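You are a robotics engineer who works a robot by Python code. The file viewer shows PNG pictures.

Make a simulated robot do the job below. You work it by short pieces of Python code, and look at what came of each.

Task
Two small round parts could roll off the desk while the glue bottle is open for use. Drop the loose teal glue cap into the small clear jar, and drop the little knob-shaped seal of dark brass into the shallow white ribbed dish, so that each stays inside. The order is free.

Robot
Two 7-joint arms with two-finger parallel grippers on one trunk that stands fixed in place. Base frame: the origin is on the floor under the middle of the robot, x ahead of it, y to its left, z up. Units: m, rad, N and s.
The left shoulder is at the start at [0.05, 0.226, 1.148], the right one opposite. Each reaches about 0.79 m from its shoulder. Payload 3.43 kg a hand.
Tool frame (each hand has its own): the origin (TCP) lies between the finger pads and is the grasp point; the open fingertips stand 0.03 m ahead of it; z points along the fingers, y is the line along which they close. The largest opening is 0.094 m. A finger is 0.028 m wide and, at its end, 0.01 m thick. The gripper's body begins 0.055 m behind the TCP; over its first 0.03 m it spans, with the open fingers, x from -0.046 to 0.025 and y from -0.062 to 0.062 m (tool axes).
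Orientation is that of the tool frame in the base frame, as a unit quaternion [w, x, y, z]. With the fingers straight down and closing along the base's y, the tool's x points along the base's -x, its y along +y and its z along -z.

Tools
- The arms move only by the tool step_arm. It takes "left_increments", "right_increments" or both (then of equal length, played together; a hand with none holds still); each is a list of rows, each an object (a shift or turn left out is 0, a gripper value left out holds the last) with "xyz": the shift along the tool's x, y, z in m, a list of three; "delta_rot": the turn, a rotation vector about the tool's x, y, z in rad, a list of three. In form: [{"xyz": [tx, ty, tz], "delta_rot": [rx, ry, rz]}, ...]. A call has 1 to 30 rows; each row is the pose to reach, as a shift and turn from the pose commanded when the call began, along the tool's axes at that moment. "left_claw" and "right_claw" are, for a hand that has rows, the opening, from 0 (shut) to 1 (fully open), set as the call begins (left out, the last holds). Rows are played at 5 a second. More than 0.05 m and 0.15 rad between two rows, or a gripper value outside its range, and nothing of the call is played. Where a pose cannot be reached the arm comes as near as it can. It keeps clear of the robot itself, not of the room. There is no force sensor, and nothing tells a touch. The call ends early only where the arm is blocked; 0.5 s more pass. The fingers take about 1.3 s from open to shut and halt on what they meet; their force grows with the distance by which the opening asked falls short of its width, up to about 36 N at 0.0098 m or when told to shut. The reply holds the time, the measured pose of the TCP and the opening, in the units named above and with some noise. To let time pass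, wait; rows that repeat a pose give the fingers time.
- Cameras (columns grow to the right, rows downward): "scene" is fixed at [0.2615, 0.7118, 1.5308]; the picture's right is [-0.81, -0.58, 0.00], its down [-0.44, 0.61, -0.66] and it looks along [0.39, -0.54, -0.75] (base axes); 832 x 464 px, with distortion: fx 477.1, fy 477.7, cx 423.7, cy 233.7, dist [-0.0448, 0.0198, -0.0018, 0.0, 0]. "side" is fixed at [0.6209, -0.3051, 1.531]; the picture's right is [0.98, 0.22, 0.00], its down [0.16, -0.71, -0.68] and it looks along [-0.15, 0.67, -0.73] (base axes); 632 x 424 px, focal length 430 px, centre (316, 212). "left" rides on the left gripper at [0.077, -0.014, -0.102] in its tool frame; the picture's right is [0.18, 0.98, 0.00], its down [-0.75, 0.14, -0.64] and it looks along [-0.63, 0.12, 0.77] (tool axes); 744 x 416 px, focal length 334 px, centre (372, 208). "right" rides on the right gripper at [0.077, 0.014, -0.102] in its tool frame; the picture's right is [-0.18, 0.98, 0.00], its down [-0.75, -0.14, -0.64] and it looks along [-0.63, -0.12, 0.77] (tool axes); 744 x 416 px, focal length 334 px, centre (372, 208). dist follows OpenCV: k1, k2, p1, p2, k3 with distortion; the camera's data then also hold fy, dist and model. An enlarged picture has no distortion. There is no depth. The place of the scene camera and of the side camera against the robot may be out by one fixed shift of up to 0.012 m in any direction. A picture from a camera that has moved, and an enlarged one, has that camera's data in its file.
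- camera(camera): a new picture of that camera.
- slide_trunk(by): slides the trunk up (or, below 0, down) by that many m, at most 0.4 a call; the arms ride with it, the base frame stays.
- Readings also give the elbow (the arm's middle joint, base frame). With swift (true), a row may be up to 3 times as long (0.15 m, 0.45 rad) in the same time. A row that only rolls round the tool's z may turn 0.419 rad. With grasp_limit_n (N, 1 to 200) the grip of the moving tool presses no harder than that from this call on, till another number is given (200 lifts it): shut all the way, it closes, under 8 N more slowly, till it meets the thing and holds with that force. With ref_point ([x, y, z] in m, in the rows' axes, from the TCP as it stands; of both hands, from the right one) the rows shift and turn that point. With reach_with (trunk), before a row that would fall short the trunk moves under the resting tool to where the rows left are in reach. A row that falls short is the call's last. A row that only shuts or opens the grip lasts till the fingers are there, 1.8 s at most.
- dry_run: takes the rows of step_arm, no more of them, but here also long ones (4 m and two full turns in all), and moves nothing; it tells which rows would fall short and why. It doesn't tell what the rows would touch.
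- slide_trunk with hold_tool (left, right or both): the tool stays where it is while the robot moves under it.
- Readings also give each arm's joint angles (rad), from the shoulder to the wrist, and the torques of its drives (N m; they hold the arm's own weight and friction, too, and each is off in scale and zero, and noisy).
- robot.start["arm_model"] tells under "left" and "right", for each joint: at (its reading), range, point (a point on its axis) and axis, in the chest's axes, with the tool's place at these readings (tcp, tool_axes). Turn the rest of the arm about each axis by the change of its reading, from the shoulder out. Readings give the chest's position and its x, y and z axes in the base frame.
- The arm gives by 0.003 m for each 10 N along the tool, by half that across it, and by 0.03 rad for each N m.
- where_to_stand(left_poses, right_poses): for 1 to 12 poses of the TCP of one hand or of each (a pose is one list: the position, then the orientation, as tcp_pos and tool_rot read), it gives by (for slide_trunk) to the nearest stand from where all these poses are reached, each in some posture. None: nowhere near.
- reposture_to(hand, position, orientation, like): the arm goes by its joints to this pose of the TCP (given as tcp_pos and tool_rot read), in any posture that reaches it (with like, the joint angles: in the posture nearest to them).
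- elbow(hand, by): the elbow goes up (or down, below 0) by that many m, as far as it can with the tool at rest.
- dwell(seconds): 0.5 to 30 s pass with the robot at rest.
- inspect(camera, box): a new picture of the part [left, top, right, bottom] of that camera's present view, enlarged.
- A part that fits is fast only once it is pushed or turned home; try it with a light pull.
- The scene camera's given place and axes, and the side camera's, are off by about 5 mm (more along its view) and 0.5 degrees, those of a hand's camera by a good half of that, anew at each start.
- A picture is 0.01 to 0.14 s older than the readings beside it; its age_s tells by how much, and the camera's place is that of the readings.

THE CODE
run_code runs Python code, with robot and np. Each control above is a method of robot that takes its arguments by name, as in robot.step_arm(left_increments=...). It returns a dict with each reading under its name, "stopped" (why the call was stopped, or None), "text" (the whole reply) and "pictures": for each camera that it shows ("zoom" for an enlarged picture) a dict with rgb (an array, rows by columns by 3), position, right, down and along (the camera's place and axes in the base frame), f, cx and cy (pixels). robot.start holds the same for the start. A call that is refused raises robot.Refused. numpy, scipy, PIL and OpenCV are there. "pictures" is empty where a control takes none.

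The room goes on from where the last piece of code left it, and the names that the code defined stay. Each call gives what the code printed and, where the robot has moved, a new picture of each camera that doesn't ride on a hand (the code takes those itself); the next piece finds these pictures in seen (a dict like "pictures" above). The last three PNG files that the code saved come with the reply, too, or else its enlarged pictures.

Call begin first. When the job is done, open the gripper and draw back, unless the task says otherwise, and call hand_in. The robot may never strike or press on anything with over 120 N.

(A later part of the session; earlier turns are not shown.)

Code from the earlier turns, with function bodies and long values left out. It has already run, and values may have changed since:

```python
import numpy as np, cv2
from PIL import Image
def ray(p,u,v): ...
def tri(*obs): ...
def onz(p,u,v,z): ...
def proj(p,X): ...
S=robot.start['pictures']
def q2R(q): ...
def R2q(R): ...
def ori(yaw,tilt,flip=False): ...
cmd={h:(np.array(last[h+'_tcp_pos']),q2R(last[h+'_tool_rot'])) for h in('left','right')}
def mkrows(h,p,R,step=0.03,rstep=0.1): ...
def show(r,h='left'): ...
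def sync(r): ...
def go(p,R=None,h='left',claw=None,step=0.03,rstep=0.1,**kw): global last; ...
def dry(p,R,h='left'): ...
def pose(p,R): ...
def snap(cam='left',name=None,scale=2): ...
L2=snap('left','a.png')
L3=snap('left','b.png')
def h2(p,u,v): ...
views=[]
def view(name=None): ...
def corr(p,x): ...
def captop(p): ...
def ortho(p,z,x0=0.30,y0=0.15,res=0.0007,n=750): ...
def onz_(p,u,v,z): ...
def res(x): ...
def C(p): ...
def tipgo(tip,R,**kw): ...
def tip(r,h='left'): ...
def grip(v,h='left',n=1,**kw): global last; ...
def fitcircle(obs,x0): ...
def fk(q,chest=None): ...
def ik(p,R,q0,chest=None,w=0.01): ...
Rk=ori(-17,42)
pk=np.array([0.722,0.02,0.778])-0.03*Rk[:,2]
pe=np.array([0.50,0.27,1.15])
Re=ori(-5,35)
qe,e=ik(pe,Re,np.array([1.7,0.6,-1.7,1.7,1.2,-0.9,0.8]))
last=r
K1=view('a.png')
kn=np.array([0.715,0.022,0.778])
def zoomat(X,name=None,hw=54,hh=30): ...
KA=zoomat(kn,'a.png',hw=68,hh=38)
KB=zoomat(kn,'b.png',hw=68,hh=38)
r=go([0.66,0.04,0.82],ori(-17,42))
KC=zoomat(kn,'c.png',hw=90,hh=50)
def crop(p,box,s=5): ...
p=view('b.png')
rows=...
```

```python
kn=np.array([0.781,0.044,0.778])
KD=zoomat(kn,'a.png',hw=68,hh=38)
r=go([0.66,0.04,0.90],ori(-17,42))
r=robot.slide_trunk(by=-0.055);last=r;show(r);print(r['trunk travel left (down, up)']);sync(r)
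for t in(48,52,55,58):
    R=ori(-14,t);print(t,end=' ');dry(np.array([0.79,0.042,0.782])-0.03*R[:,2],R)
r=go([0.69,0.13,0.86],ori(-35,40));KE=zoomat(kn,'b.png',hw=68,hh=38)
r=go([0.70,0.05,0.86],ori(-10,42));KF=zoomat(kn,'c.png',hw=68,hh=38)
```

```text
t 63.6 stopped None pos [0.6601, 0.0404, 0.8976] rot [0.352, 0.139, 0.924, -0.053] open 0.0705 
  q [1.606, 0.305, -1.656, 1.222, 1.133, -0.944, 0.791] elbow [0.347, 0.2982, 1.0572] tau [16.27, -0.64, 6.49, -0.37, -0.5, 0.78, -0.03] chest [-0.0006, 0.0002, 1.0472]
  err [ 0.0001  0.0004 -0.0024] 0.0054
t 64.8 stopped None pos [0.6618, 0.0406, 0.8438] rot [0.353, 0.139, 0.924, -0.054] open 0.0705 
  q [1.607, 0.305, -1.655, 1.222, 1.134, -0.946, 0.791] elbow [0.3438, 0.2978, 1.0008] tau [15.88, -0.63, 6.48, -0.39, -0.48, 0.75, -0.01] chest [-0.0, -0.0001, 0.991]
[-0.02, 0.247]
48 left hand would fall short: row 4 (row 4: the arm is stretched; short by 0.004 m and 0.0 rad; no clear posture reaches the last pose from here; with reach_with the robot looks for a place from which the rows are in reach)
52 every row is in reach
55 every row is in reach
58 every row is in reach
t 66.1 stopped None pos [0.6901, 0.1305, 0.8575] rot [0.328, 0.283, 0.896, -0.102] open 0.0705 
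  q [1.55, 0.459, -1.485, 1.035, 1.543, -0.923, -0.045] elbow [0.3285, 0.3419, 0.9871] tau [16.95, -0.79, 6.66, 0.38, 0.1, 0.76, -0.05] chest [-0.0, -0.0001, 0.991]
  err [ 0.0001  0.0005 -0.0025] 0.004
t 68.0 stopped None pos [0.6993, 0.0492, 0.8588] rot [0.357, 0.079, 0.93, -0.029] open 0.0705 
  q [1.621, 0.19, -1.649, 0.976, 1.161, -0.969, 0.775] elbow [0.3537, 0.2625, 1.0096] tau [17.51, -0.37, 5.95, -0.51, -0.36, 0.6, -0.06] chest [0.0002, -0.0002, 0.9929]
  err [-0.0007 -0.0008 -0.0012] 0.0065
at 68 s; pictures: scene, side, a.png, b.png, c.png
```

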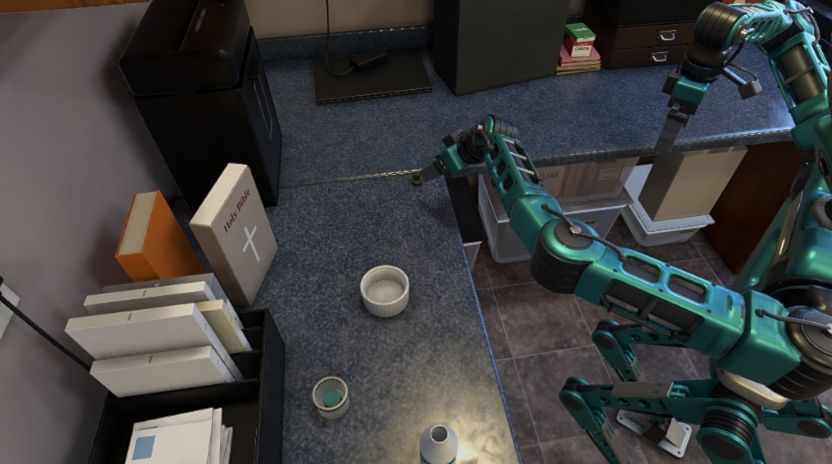

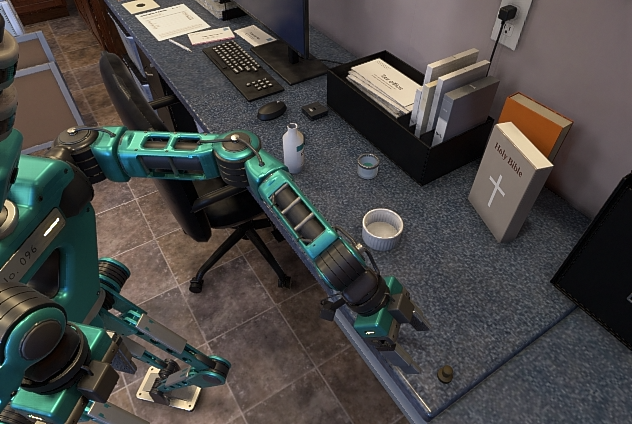

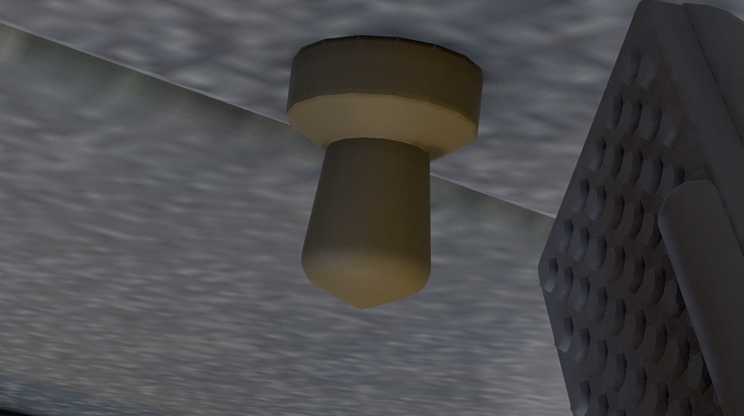

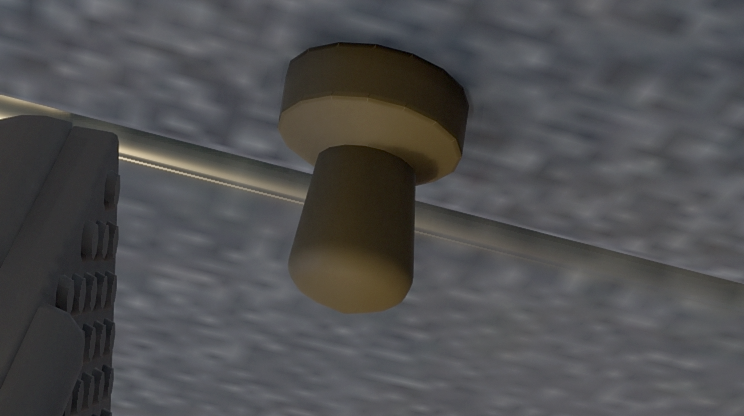

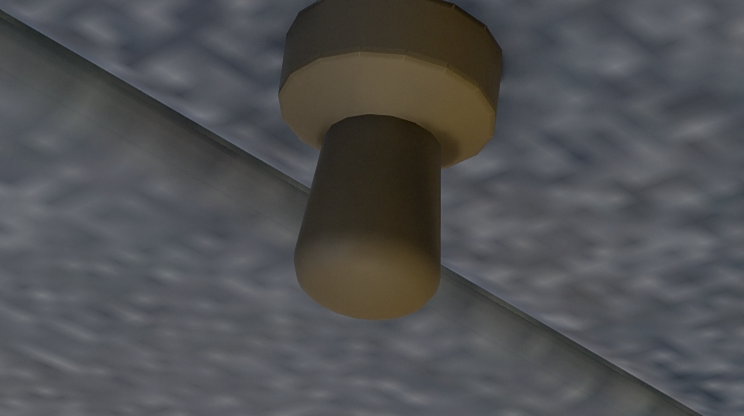

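```python
print('base top centre',tri((C(KD),382,126),(C(KE),370.5,140),(C(KF),387,108)))
print('head centre',tri((C(KD),366,266),(C(KE),351,268),(C(KF),368,266)))
def fitc(obs,x0): return fitcircle([(p,[((u+.25)*2,(v+.25)*2) for u,v in pts]) for p,pts in obs],x0)
print('base top',fitc([(C(KD),[(287,113),(335,94),(420,100),(477,135)]),(C(KE),[(279,122),(330,97),(410,110),(462,155)]),(C(KF),[(279,95),(365,52),(450,70),(495,125)])],[0.78,0.044,0.766,0.014]))
print('base bottom',fitc([(C(KD),[(300,48),(360,37),(430,43),(478,65)]),(C(KE),[(292,60),(340,43),(410,53),(462,86)]),(C(KF),[(300,12),(470,15),(498,45)])],[0.78,0.044,0.757,0.014]))
print('head dia',129/1824*np.linalg.norm(kn-KD['position']),'top',onz(C(KD),361,308,0.793),onz(C(KD),361,308,0.796))
V65=views[1]
print('dish rim',fitcircle([(C(L2),[(207,85),(290,4),(472,180),(380,260),(260,200),(420,75)]),(C(V65),[(88,190),(160,113),(275,369),(150,295),(300,160)]),(C(L3),[(375,265),(440,212),(618,310),(545,379),(560,230)]),(C(K1),[(1147,90),(1230,141),(1400,70)])],[0.63,0.34,0.80,0.047]))
```

```text
base top centre (array([0.7768, 0.0441, 0.7675]), [0.0005, 0.0011, 0.0006])
head centre (array([0.777 , 0.0441, 0.7874]), [0.0006, 0.0008, 0.0004])
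base top (array([0.7788, 0.0433, 0.7668, 0.013 ]), array([-0.1,  1.2,  1.5,  0.5,  0.7, -2.2, -2.9, -0.2, -0.8,  0.1,  0.8,
        1.2]))
base bottom (array([0.7783, 0.0434, 0.7588, 0.0127]), array([ 0.7,  0.5,  1.3,  1.2,  0.2, -2.1, -2.6, -0.8, -0.4,  0.8,  1.2]))
head dia 0.018026190759776975 top [0.7754 0.044  0.793 ] [0.7618 0.045  0.796 ]
dish rim (array([0.6289, 0.3448, 0.803 , 0.045 ]), array([ 0.4, -0.5, -1. ,  0.6,  0.7, -3.9,  0.8,  1.1, -1.4, -2.9, -2. ,
        0.4, -0.3,  0.6, -0.2,  4.3,  0.1, -0.6,  3.8]))
at 68 s; pictures: none, as the robot has not moved
```

```python
cmd['left']=(cmd['left'][0]+np.array([-0.0003,0,-0.0015]),cmd['left'][1])
kn=np.array([0.7775,0.044,0.7874]);Rk=ori(-14,53);fw=np.array([np.cos(np.radians(-14)),np.sin(np.radians(-14)),0])
T=kn+0.010*fw;T[2]=0.7835
r=tipgo(T-0.05*fw+[0,0,0.02],Rk,step=0.015,claw=0.6)
r=tipgo(T-0.03*fw+[0,0,0.002],Rk,step=0.008)
print(tip(r),T);KG=zoomat(kn-[0,0,0.008],'a.png',hw=125,hh=70)
a=robot.inspect(camera='side',box=[370,335,490,415]);Image.fromarray(a['pictures']['zoom']['rgb']).save('b.png')
print(proj(C(KG),kn))
```

```text
t 69.5 stopped None pos [0.7153, 0.0599, 0.8225] rot [0.442, 0.108, 0.889, -0.051] open 0.0582 
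  q [1.543, 0.264, -1.728, 1.051, 0.93, -0.7, 0.92] elbow [0.3453, 0.2858, 0.983] tau [16.94, -0.35, 6.28, 0.05, -0.37, 0.59, -0.09] chest [0.0001, -0.0004, 0.9926]
  err [-0.0001  0.0004  0.0009] 0.0074
t 70.7 stopped None pos [0.7344, 0.054, 0.8044] rot [0.444, 0.107, 0.888, -0.054] open 0.0571 
  q [1.494, 0.182, -1.716, 0.873, 0.974, -0.627, 0.831] elbow [0.3506, 0.2608, 0.9656] tau [17.85, 0.2, 5.48, 0.13, -0.41, 0.69, -0.02] chest [0.0002, -0.0003, 0.9926]
  err [-0.0004 -0.0006  0.0008] 0.0048
[0.7577 0.0483 0.7864] [0.78720296 0.04158078 0.7835    ]
[366.96030915 254.19899199]
at 71 s; pictures: scene, side, a.png, b.png
```

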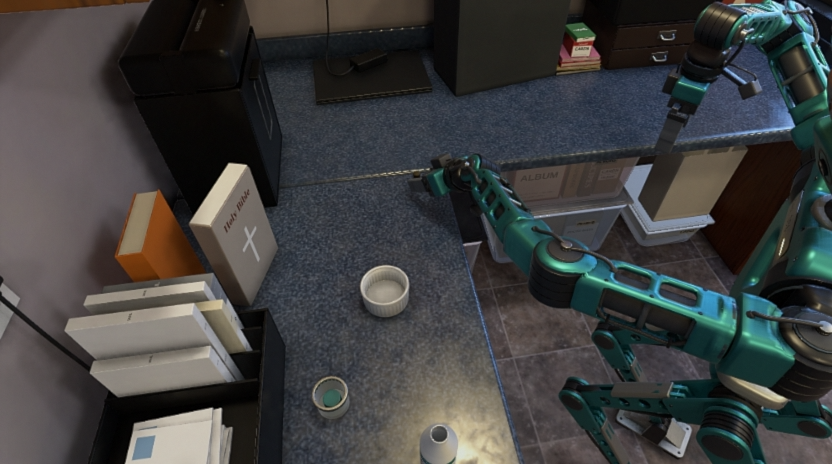

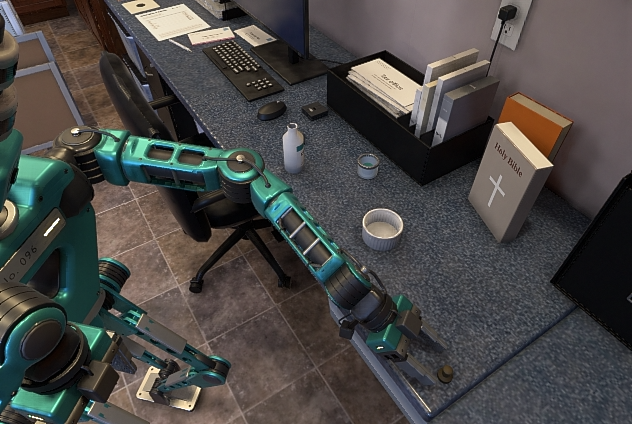

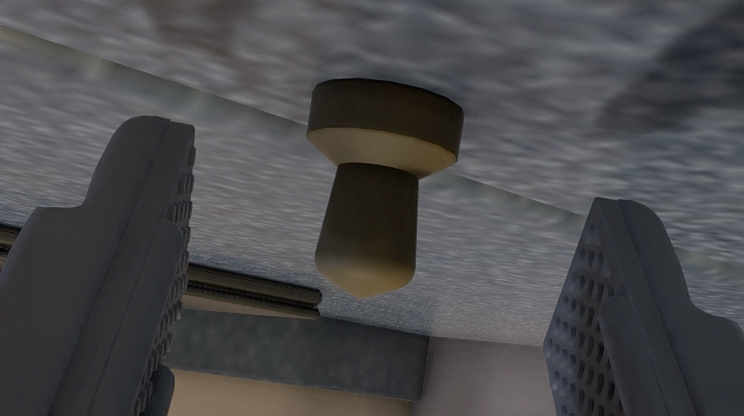

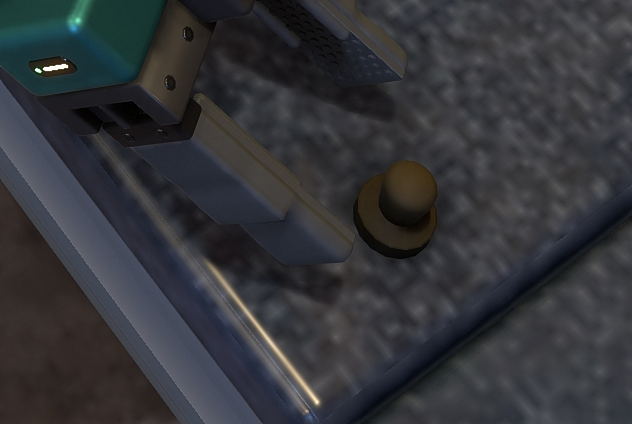

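```python
r=tipgo(T+[0,0,-0.0005],Rk,step=0.006)
print(tip(r),T);KH=zoomat(kn-[0,0,0.008],'a.png',hw=125,hh=70)
a=robot.inspect(camera='side',box=[370,335,490,415]);Image.fromarray(a['pictures']['zoom']['rgb']).save('b.png')
a=robot.inspect(camera='scene',box=[380,145,500,215]);Image.fromarray(a['pictures']['zoom']['rgb']).save('c.png')
print(proj(C(KH),kn))
```

```text
t 72.8 stopped None pos [0.7652, 0.0489, 0.8014] rot [0.444, 0.106, 0.888, -0.054] open 0.0571 
  q [1.452, 0.005, -1.641, 0.504, 1.173, -0.56, 0.508] elbow [0.3495, 0.2052, 0.955] tau [17.54, -0.8, 3.68, 0.52, -0.27, 0.97, -0.01] chest [0.0002, -0.0003, 0.9926]
  err [0.0012 0.0015 0.0003] 0.0066
[0.7885 0.0432 0.7834] [0.78720296 0.04158078 0.7835    ]
[365.4459775  265.39382859]
at 73 s; pictures: scene, side, a.png, b.png, c.png
```

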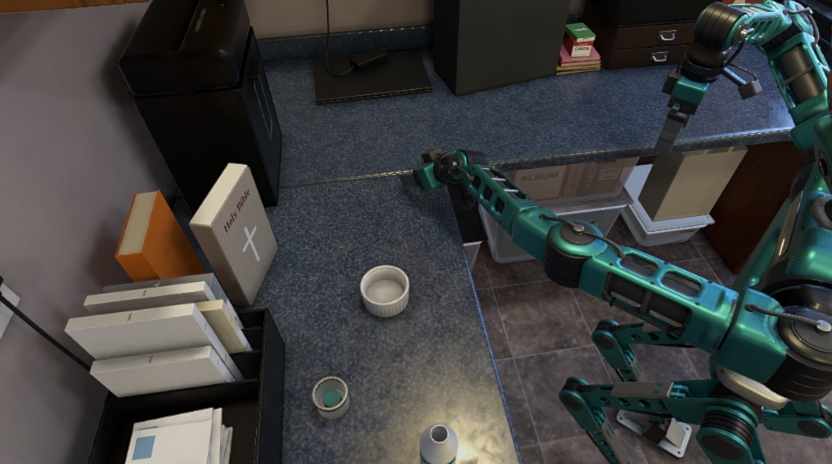

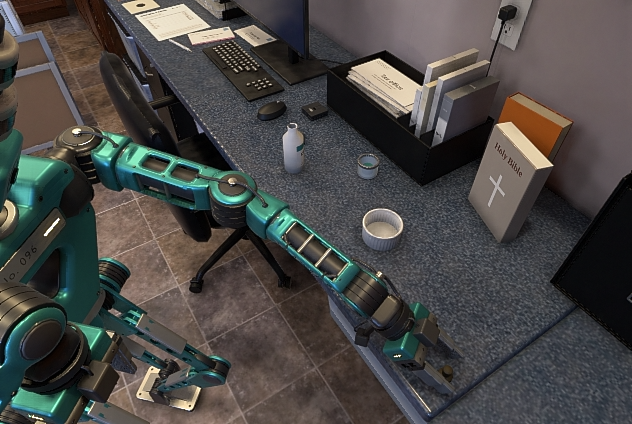

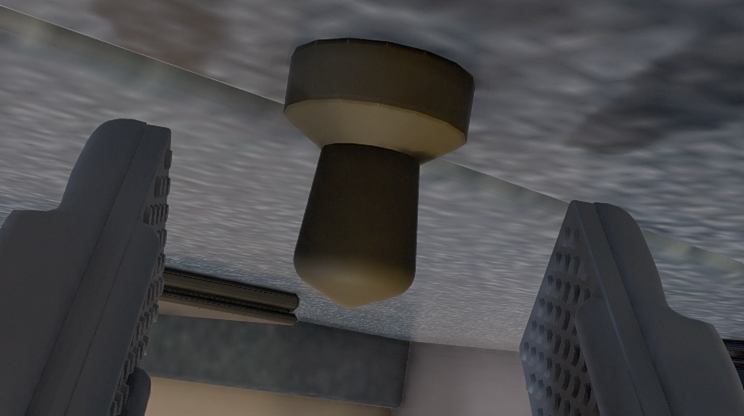

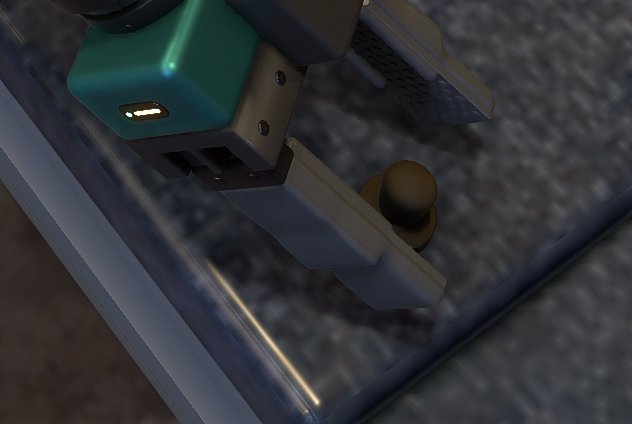

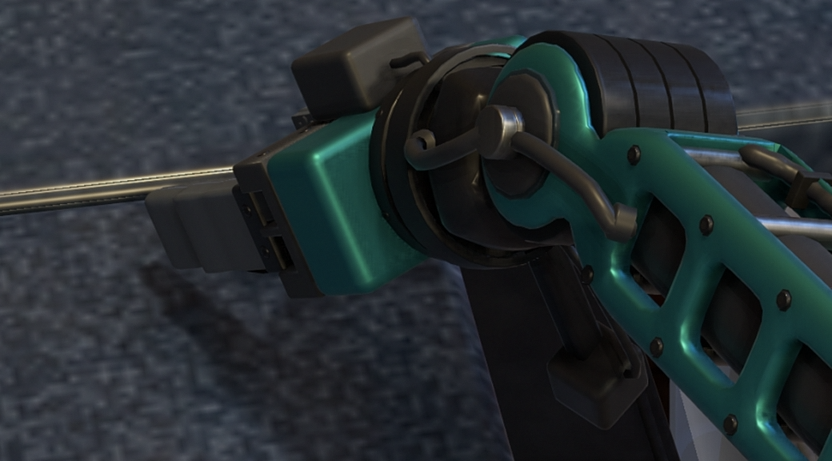

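```python
r=grip(0,grasp_limit_n=15);r=robot.dwell(seconds=0.6);show(r)
KI=zoomat(kn-[0,0,0.008],'a.png',hw=125,hh=70)
assert 0.012<r['left_opening']<0.021
r=tipgo(T-0.002*fw+[0,0,0.012],Rk,step=0.005)
r=tipgo(T-0.02*fw+[0,0,0.04],Rk,step=0.01)
KJ=zoomat(kn-0.02*fw+[0,0,0.032],'b.png',hw=125,hh=70)
a=robot.inspect(camera='side',box=[370,335,490,415]);Image.fromarray(a['pictures']['zoom']['rgb']).save('c.png')
```

```text
t 76.1 stopped None pos [0.765, 0.0485, 0.8013] rot [0.444, 0.107, 0.888, -0.054] open 0.0156 
  q [1.452, 0.005, -1.642, 0.506, 1.169, -0.56, 0.511] elbow [0.3495, 0.2052, 0.955] tau [17.99, -0.43, 3.81, -0.01, -0.22, 0.92, -0.07] chest [0.0002, -0.0003, 0.9926]
t 76.7 stopped None pos [0.765, 0.0485, 0.8013] rot [0.444, 0.107, 0.888, -0.054] open 0.0155 
  q [1.452, 0.005, -1.642, 0.506, 1.169, -0.56, 0.511] elbow [0.3495, 0.2052, 0.955] tau [18.07, -0.57, 3.78, 0.12, -0.22, 0.9, -0.06] chest [0.0002, -0.0003, 0.9926]
t 78.2 stopped None pos [0.7623, 0.0494, 0.8149] rot [0.444, 0.107, 0.888, -0.054] open 0.0155 
  q [1.475, 0.03, -1.639, 0.557, 1.155, -0.588, 0.539] elbow [0.3511, 0.2154, 0.9617] tau [18.69, -0.22, 4.13, 0.11, -0.21, 0.92, -0.11] chest [0.0002, -0.0003, 0.9926]
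  err [0.0003 0.0015 0.0013] 0.0048
t 79.6 stopped None pos [0.7449, 0.0532, 0.8408] rot [0.444, 0.107, 0.888, -0.054] open 0.0155 
  q [1.545, 0.15, -1.693, 0.81, 1.08, -0.656, 0.723] elbow [0.3531, 0.2512, 0.9867] tau [18.47, -0.08, 5.53, 0.04, -0.43, 0.85, -0.03] chest [-0.0002, 0.0009, 0.9976]
  err [ 0.0004  0.001  -0.0008] 0.0048
at 80 s; pictures: scene, side, a.png, b.png, c.png
```

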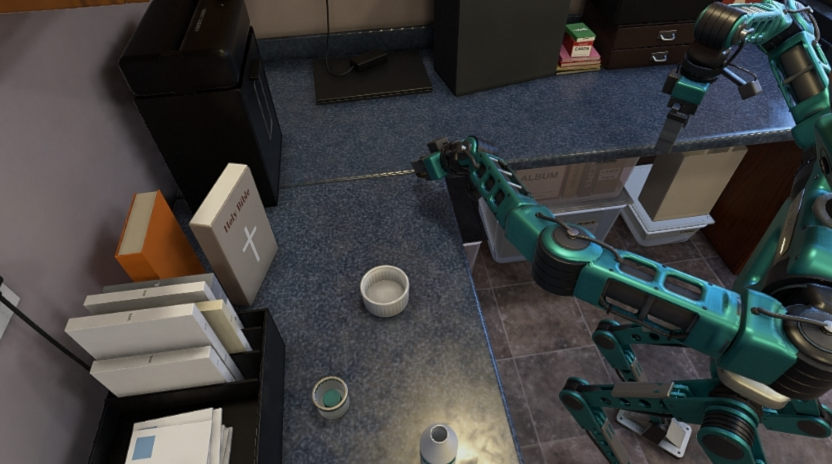

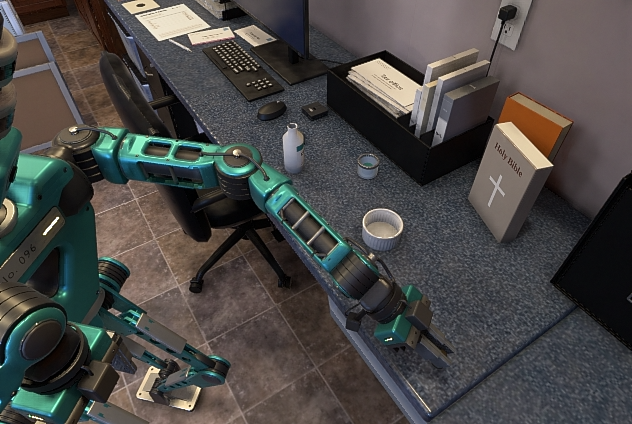

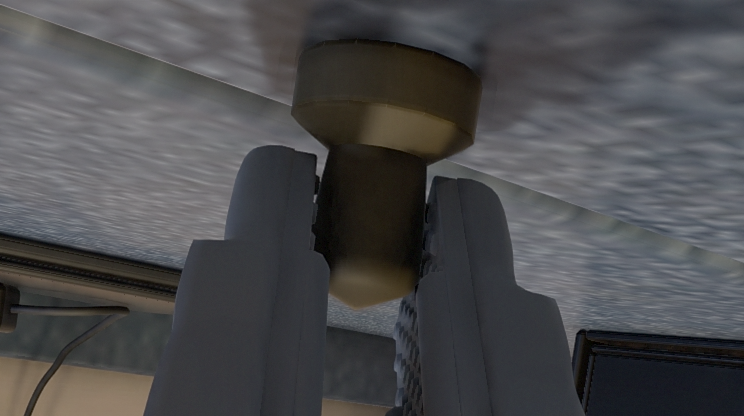

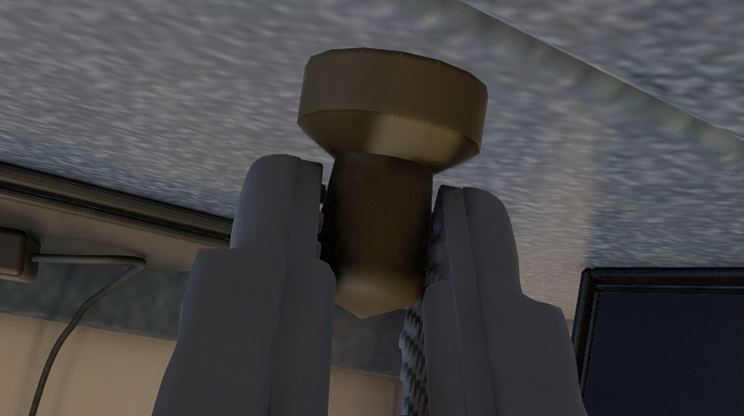

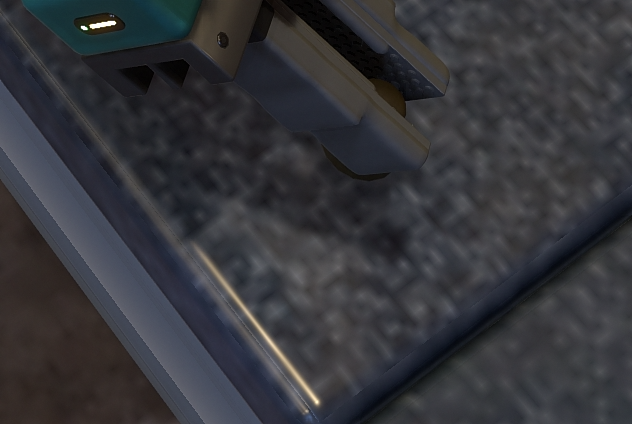

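```python
print('dish floor',fitcircle([(C(L2),[(289,90),(297,40),(330,168),(385,203),(440,209)]),(C(V65),[(193,190),(205,225),(240,258),(300,296),(345,304)]),(C(L3),[(530,307),(565,305),(595,296)]),(C(K1),[(1190,70),(1268,55),(1320,22)])],[0.63,0.345,0.762,0.036]))
r=tipgo([0.72,0.13,0.84],ori(-8,50),step=0.02)
r=robot.slide_trunk(by=0.08);last=r;show(r);sync(r)
Rd=ori(8,38)
dry(np.array([0.64,0.346,0.88])-0.03*Rd[:,2],Rd)
r=tipgo([0.66,0.25,0.90],ori(0,42),step=0.02)
D1=view('a.png')
```

```text
dish floor (array([0.6319, 0.3449, 0.7626, 0.0386]), array([-0.7,  0.2, -1.1, -0.7,  1. ,  0.9,  2.4, -0.3, -0.1, -0.9,  0.7,
       -0.6,  1. , -1.1, -0.4, -0.3]))
t 81.5 stopped None pos [0.6977, 0.1332, 0.8593] rot [0.419, 0.063, 0.905, -0.028] open 0.0155 
  q [1.66, 0.461, -1.758, 1.25, 1.023, -0.819, 0.939] elbow [0.3309, 0.3426, 1.0125] tau [17.1, -0.61, 7.13, -0.93, -0.44, 0.61, -0.1] chest [-0.0002, 0.0, 0.992]
  err [0.0005 0.     0.    ] 0.0062
t 83.0 stopped None pos [0.6958, 0.1341, 0.9385] rot [0.419, 0.063, 0.905, -0.027] open 0.0155 
  q [1.649, 0.461, -1.742, 1.246, 1.012, -0.824, 0.934] elbow [0.3296, 0.3437, 1.088] tau [17.24, 0.22, 7.33, -0.42, -0.42, 0.6, -0.09] chest [0.0002, -0.0003, 1.0718]
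every row is in reach
t 84.9 stopped None pos [0.6409, 0.2488, 0.923] rot [0.36, -0.001, 0.933, -0.002] open 0.0155 
  q [1.669, 0.782, -1.747, 1.506, 1.08, -0.949, 0.929] elbow [0.2778, 0.4259, 1.0911] tau [15.07, -0.38, 7.67, -0.66, -0.41, 0.54, -0.02] chest [0.0005, -0.0005, 1.0736]
  err [ 0.001  -0.0012  0.0007] 0.0057
at 85 s; pictures: scene, side, a.png
```

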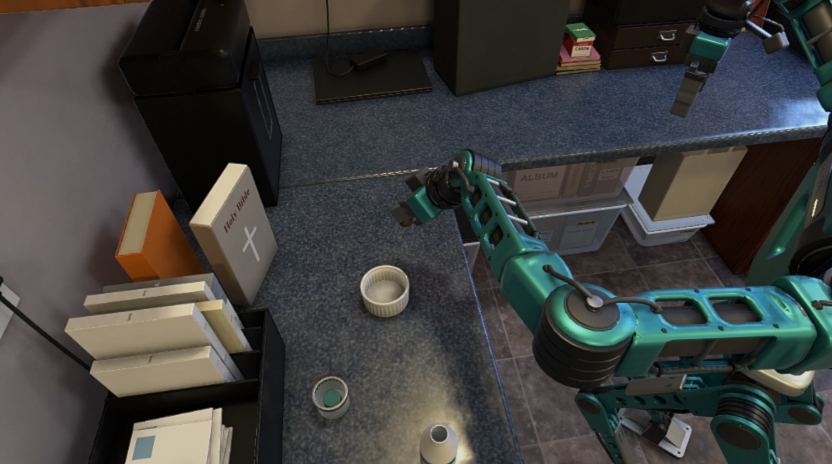

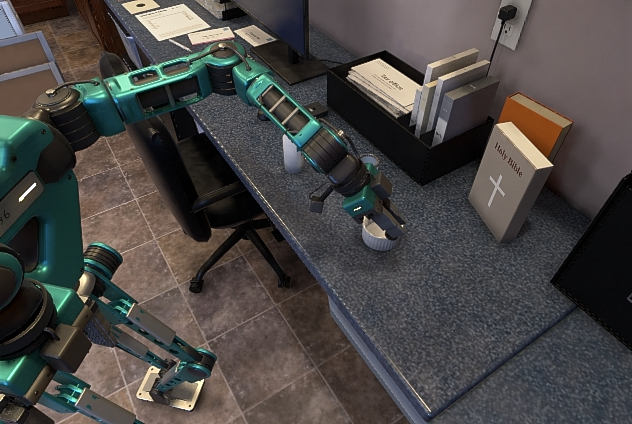

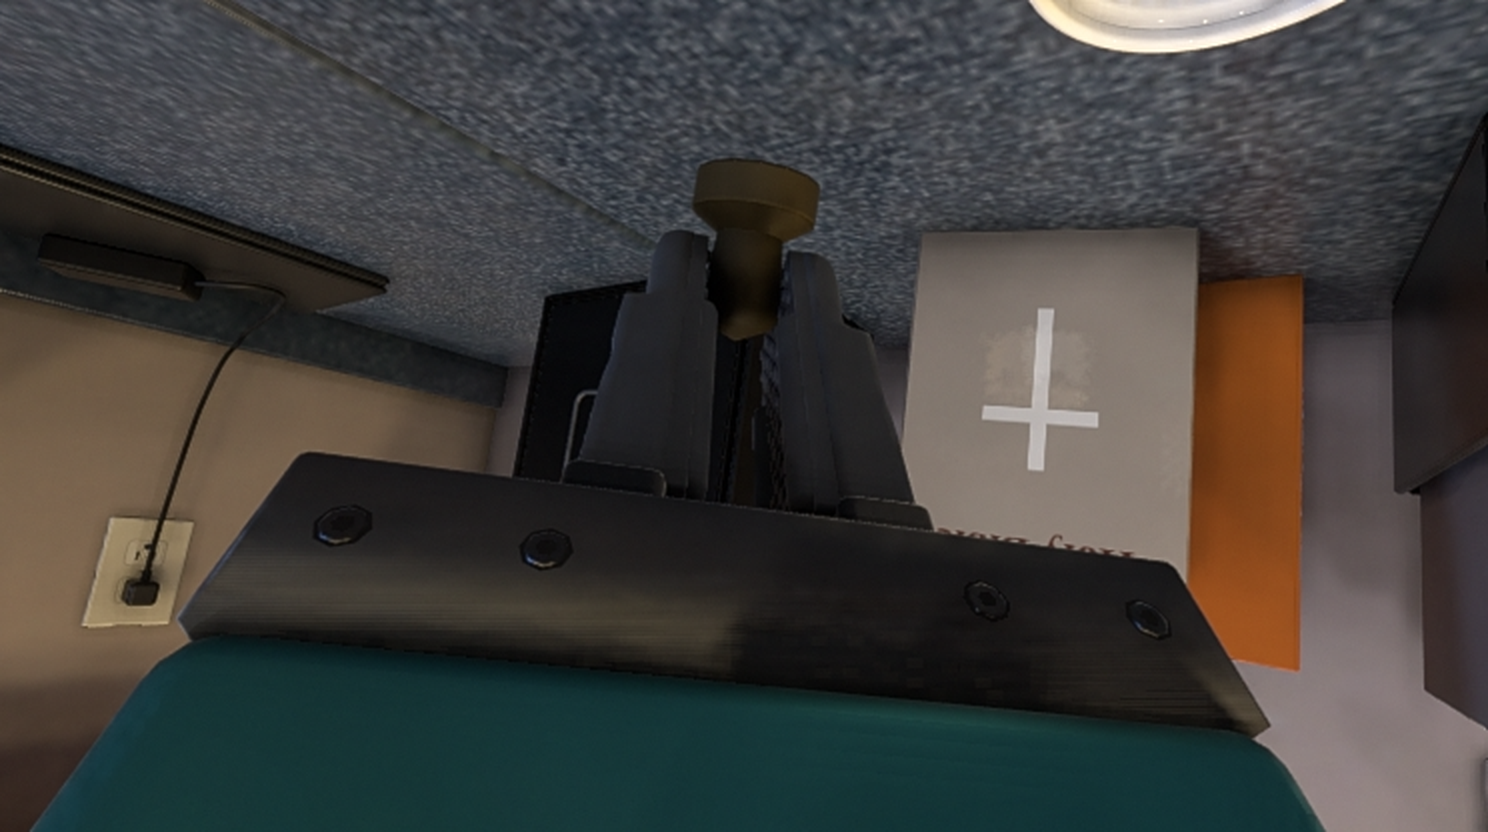

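```python
Rd=ori(8,36);fd=np.array([np.cos(np.radians(8)),np.sin(np.radians(8)),0]);dish=np.array([0.631,0.345,0])
TD=dish+0.012*fd
r=tipgo(TD+[0,0,0.88],Rd,step=0.02)
r=tipgo(TD+[0,0,0.84],Rd,step=0.012);print(tip(r))
D2=view('a.png')
def overlay(p,name,circles):
    im=cv2.resize(p['rgb'],None,fx=2,fy=2,interpolation=cv2.INTER_CUBIC)
    for c,rr in circles:
        for a in np.linspace(0,2*np.pi,48):
            u,v=proj(C(p),np.array(c)+rr*np.array([np.cos(a),np.sin(a),0]))*2+.5;cv2.circle(im,(int(u),int(v)),2,(255,0,0),-1)
    Image.fromarray(im).save(name)
overlay(D2,'a.png',[([0.631,0.345,0.802],0.046),([0.631,0.345,0.762],0.0386)])
a=robot.inspect(camera='side',box=[325,170,445,260]);Image.fromarray(a['pictures']['zoom']['rgb']).save('b.png')
a=robot.inspect(camera='scene',box=[320,235,470,325]);Image.fromarray(a['pictures']['zoom']['rgb']).save('c.png')
```

```text
t 86.9 stopped None pos [0.6268, 0.3428, 0.9049] rot [0.31, -0.067, 0.948, 0.021] open 0.0155 
  q [1.691, 0.915, -1.787, 1.442, 1.213, -0.983, 0.815] elbow [0.2505, 0.4542, 1.0883] tau [14.43, -1.53, 7.29, -0.44, -0.48, 0.58, -0.01] chest [0.0008, 0.0002, 1.0694]
  err [ 0.0014 -0.0014  0.0006] 0.0041
t 88.1 stopped None pos [0.6264, 0.3431, 0.866] rot [0.31, -0.067, 0.948, 0.021] open 0.0155 
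  q [1.613, 0.902, -1.796, 1.424, 1.154, -0.911, 0.855] elbow [0.2515, 0.4493, 1.0742] tau [13.99, -0.06, 7.23, 0.03, -0.39, 0.6, -0.07] chest [0.0007, 0.0002, 1.0694]
  err [ 0.001  -0.0011  0.0017] 0.0041
[0.644  0.3455 0.8418]
at 89 s; pictures: scene, side, a.png, b.png, c.png
```

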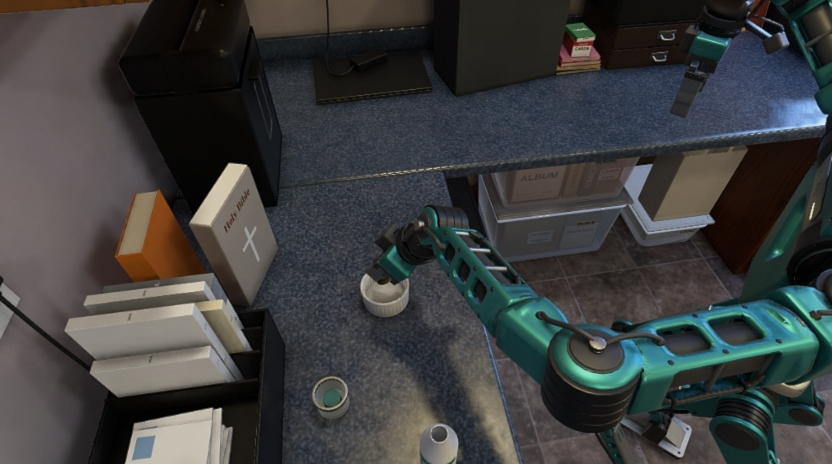

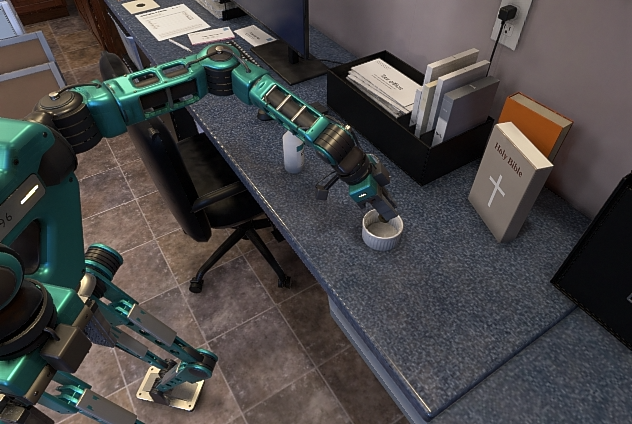

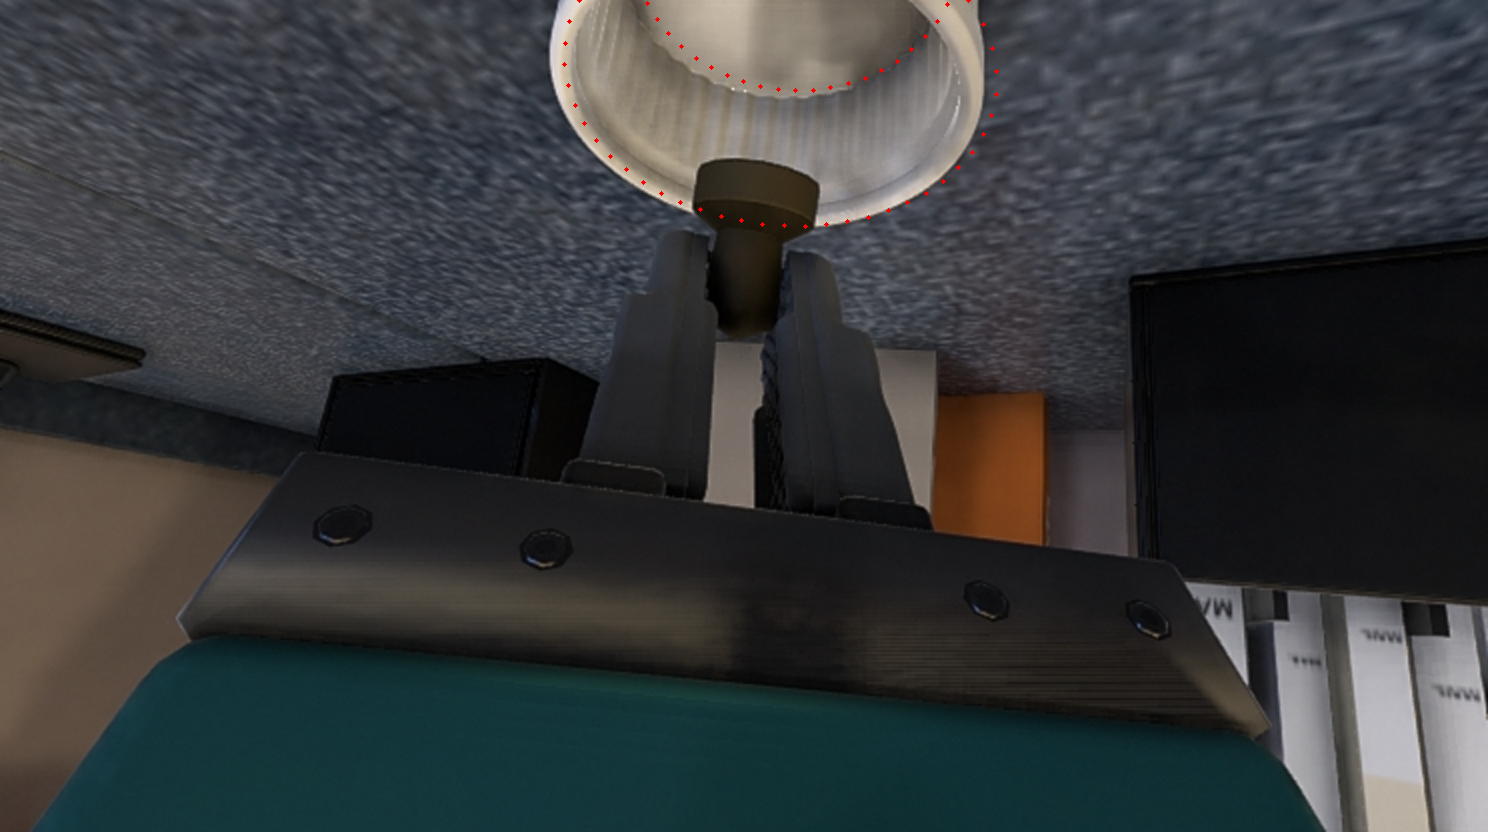

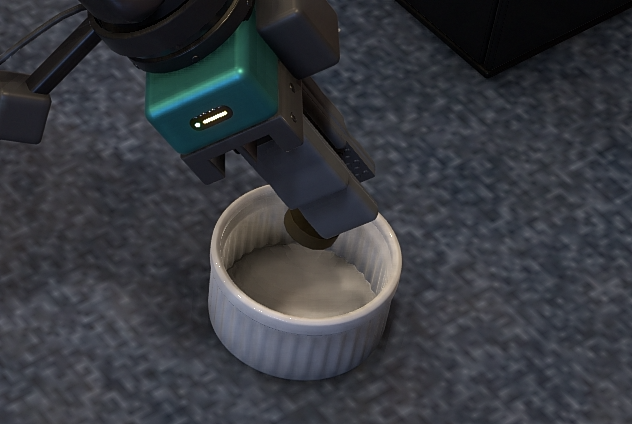

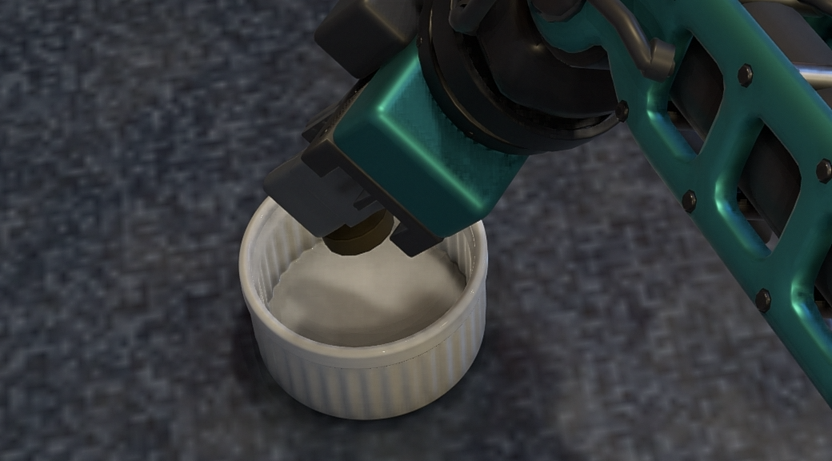

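```python
TD=np.array([0.6315,0.3435,0])+0.0115*fd
r=tipgo(TD+[0,0,0.812],Rd,step=0.008)
r=tipgo(TD+[0,0,0.7915],Rd,step=0.005);print(tip(r))
D3=view('a.png')
a=robot.inspect(camera='side',box=[325,170,445,260]);Image.fromarray(a['pictures']['zoom']['rgb']).save('b.png')
a=robot.inspect(camera='scene',box=[320,235,470,325]);Image.fromarray(a['pictures']['zoom']['rgb']).save('c.png')
```

```text
t 89.8 stopped None pos [0.6268, 0.3418, 0.8368] rot [0.313, -0.067, 0.947, 0.022] open 0.0155 
  q [1.552, 0.885, -1.801, 1.4, 1.107, -0.862, 0.89] elbow [0.2579, 0.4474, 1.059] tau [14.34, 0.41, 7.18, 0.04, -0.49, 0.54, -0.03] chest [0.0007, 0.0002, 1.0694]
  err [ 0.0014 -0.0008  0.0005] 0.0102
t 91.2 stopped None pos [0.6275, 0.3411, 0.8167] rot [0.311, -0.068, 0.948, 0.022] open 0.0155 
  q [1.52, 0.871, -1.826, 1.381, 1.08, -0.813, 0.92] elbow [0.2593, 0.4461, 1.0544] tau [13.69, -0.32, 7.1, -0.53, -0.4, 0.58, -0.07] chest [-0.0004, 0.0009, 1.07]
  err [ 0.0021 -0.0015  0.0009] 0.0066
[0.6451 0.3436 0.7925]
at 92 s; pictures: scene, side, a.png, b.png, c.png
```

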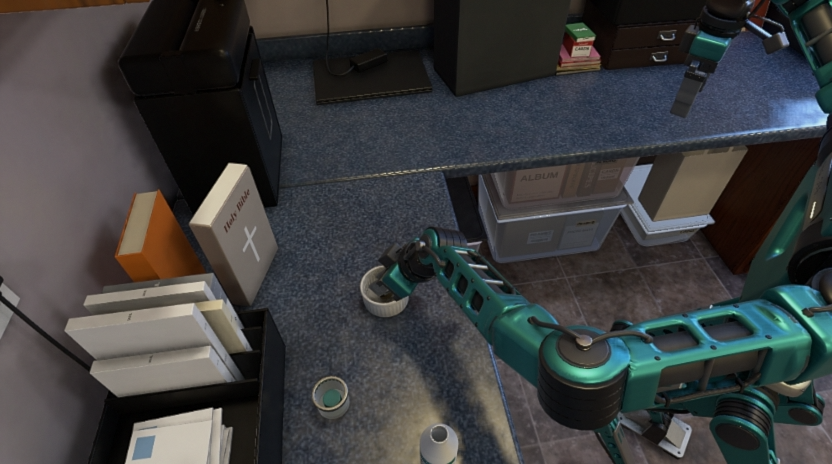

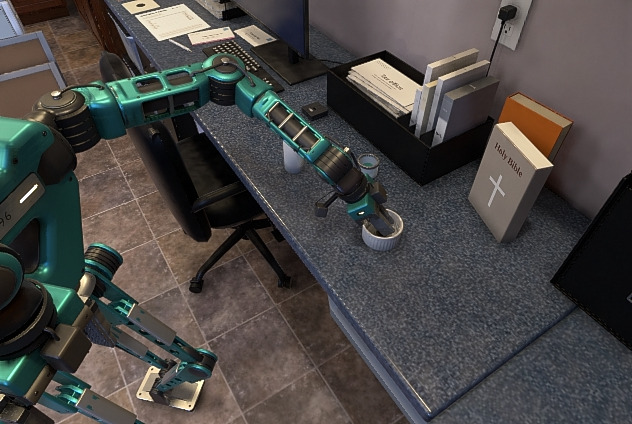

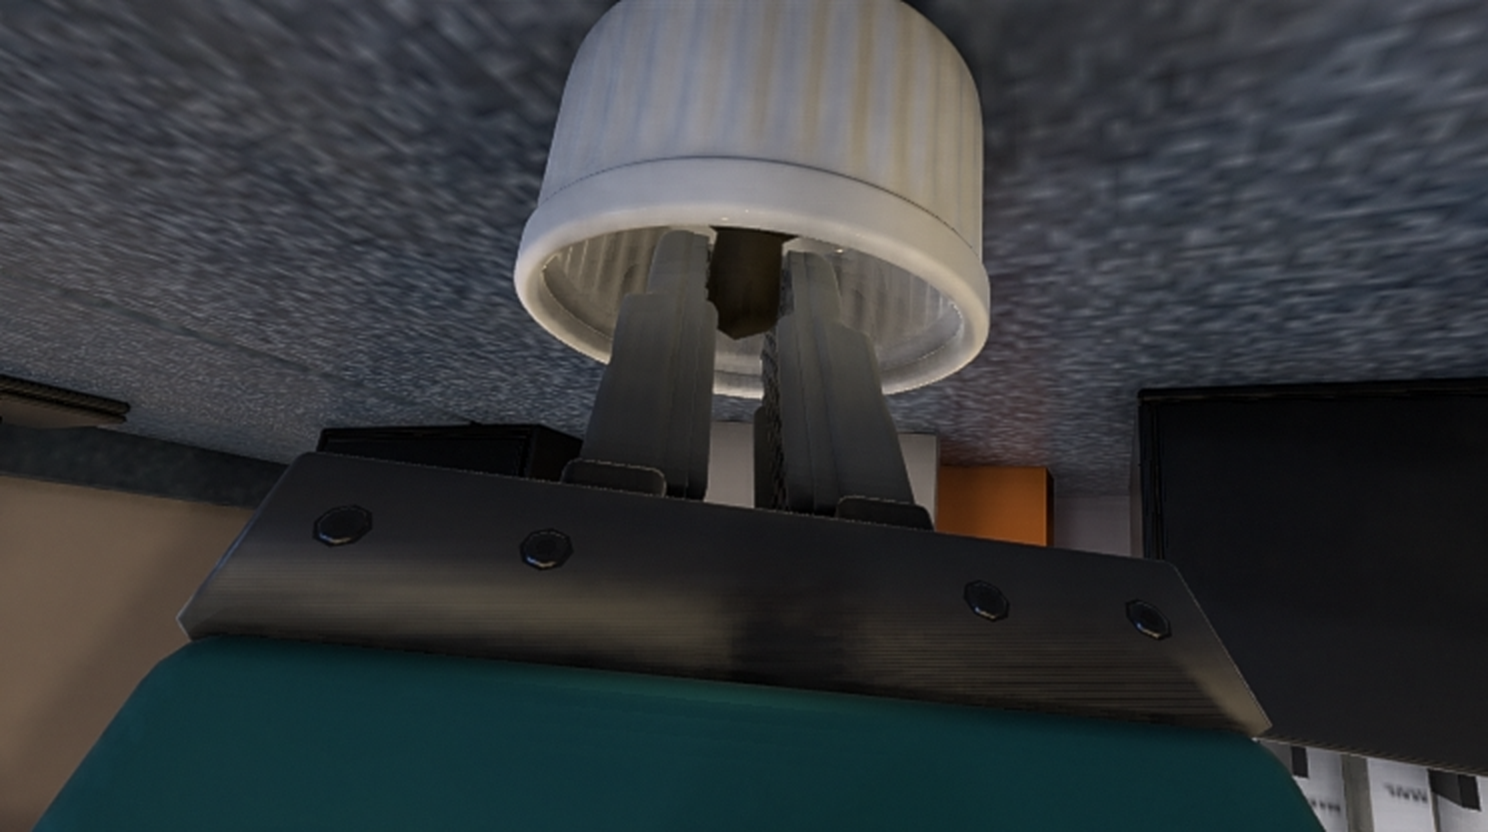

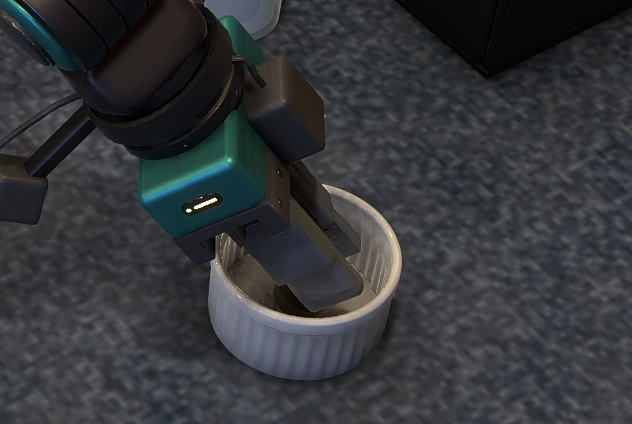

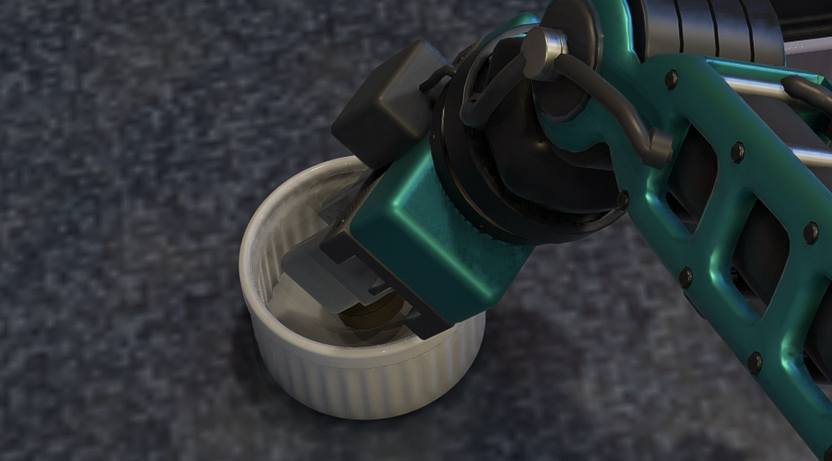

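```python
r=grip(0.29);robot.dwell(seconds=0.8)
r=tipgo(TD-0.003*fd+[0,0,0.83],Rd,step=0.008)
r=tipgo(TD-0.02*fd+[0,0,0.90],Rd,step=0.02)
a=robot.inspect(camera='side',box=[325,170,445,260]);Image.fromarray(a['pictures']['zoom']['rgb']).save('b.png')
a=robot.inspect(camera='scene',box=[320,235,470,325]);Image.fromarray(a['pictures']['zoom']['rgb']).save('c.png')
```

```text
t 92.2 stopped None pos [0.6278, 0.3408, 0.8164] rot [0.311, -0.068, 0.948, 0.022] open 0.0274 
  q [1.518, 0.869, -1.826, 1.379, 1.08, -0.813, 0.92] elbow [0.2575, 0.4465, 1.0565] tau [13.71, 0.01, 6.81, -0.09, -0.36, 0.55, -0.05] chest [-0.0004, 0.0009, 1.07]
t 94.5 stopped None pos [0.6238, 0.3399, 0.8548] rot [0.311, -0.068, 0.948, 0.022] open 0.0274 
  q [1.581, 0.902, -1.791, 1.433, 1.122, -0.899, 0.881] elbow [0.2566, 0.4529, 1.0679] tau [14.04, -0.81, 7.2, -0.39, -0.28, 0.51, -0.11] chest [-0.0004, 0.0009, 1.07]
  err [ 0.0013 -0.0023  0.0005] 0.0066
t 95.6 stopped None pos [0.6044, 0.3385, 0.925] rot [0.311, -0.067, 0.948, 0.022] open 0.0274 
  q [1.737, 0.97, -1.772, 1.555, 1.204, -1.051, 0.852] elbow [0.238, 0.4669, 1.0972] tau [12.49, -1.62, 7.35, -0.53, -0.35, 0.61, -0.11] chest [0.0014, -0.0004, 1.0656]
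  err [-0.0012 -0.0014  0.0007] 0.0059
at 96 s; pictures: scene, side, b.png, c.png
```

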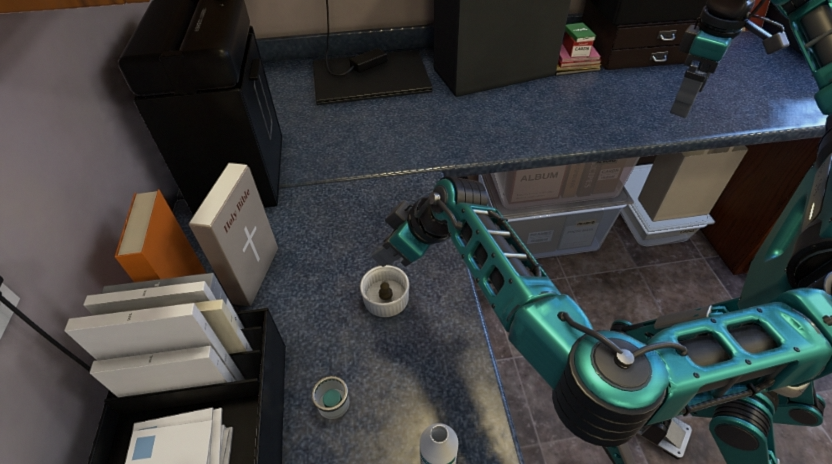

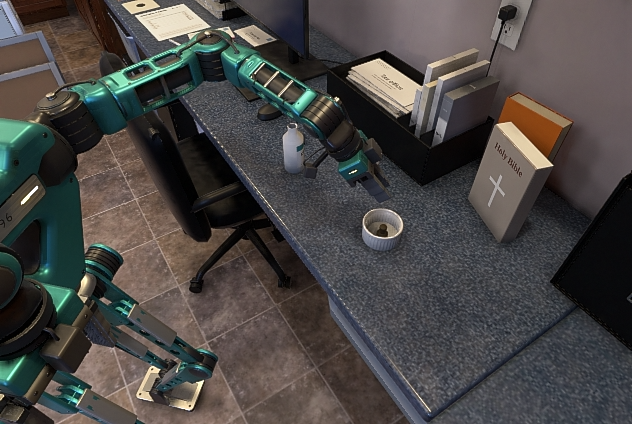

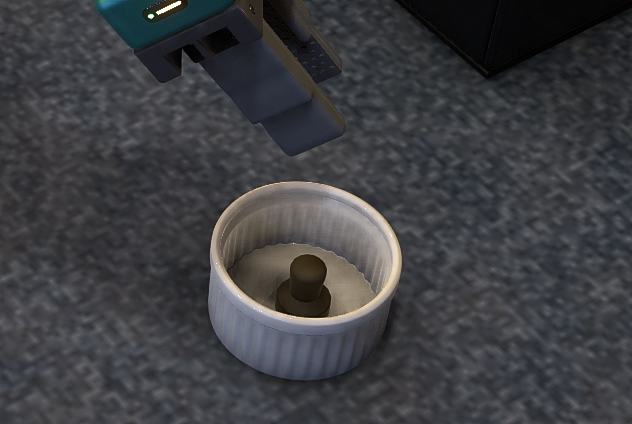

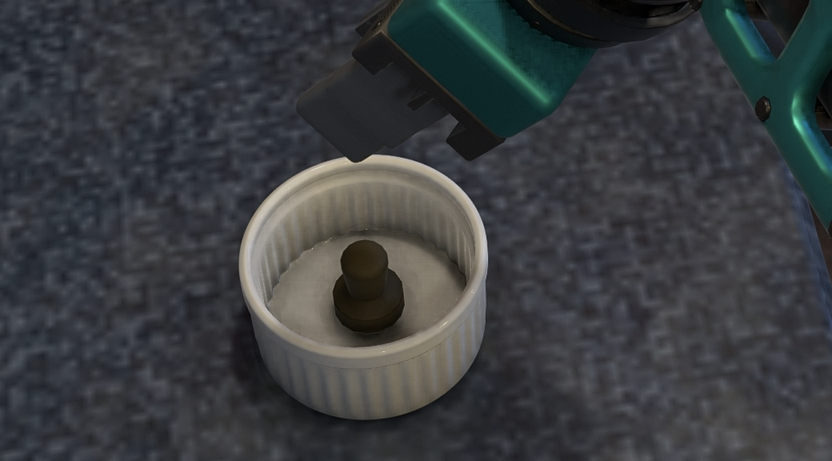

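```python
r=robot.slide_trunk(by=0.08);last=r;sync(r)
r=go([0.48,0.20,1.06],ori(0,20),claw=1.0)
r=robot.dwell(seconds=3);show(r)
F=robot.camera(camera='scene')['pictures']['scene'];G=robot.camera(camera='side')['pictures']['side']
d=np.abs(cv2.GaussianBlur(G['rgb'].astype('f4'),(0,0),1)-cv2.GaussianBlur(S['side']['rgb'].astype('f4'),(0,0),1))
Image.fromarray(np.hstack([S['side']['rgb'],np.clip(d*3,0,255).astype('uint8')])).save('a.png')
a=robot.inspect(camera='scene',box=[290,250,490,464]);Image.fromarray(a['pictures']['zoom']['rgb']).save('b.png')
```

```text
t 99.0 stopped None pos [0.4796, 0.1986, 1.0625] rot [0.174, -0.002, 0.985, -0.002] open 0.0941 
  q [1.883, 0.866, -1.662, 1.916, 1.51, -1.464, 1.059] elbow [0.252, 0.4455, 1.2155] tau [11.01, -1.59, 6.7, -1.38, -0.19, 0.4, -0.11] chest [-0.0, -0.0, 1.15]
  err [-0.0004 -0.0014  0.0025] 0.0057
t 102.0 stopped None pos [0.4798, 0.1989, 1.0622] rot [0.174, -0.002, 0.985, -0.002] open 0.0941 
  q [1.883, 0.866, -1.662, 1.915, 1.511, -1.463, 1.058] elbow [0.252, 0.4455, 1.2155] tau [11.53, -1.61, 6.71, -1.09, -0.29, 0.36, -0.07] chest [-0.0001, -0.0001, 1.15]
at 102 s; pictures: scene, side, a.png, b.png
```

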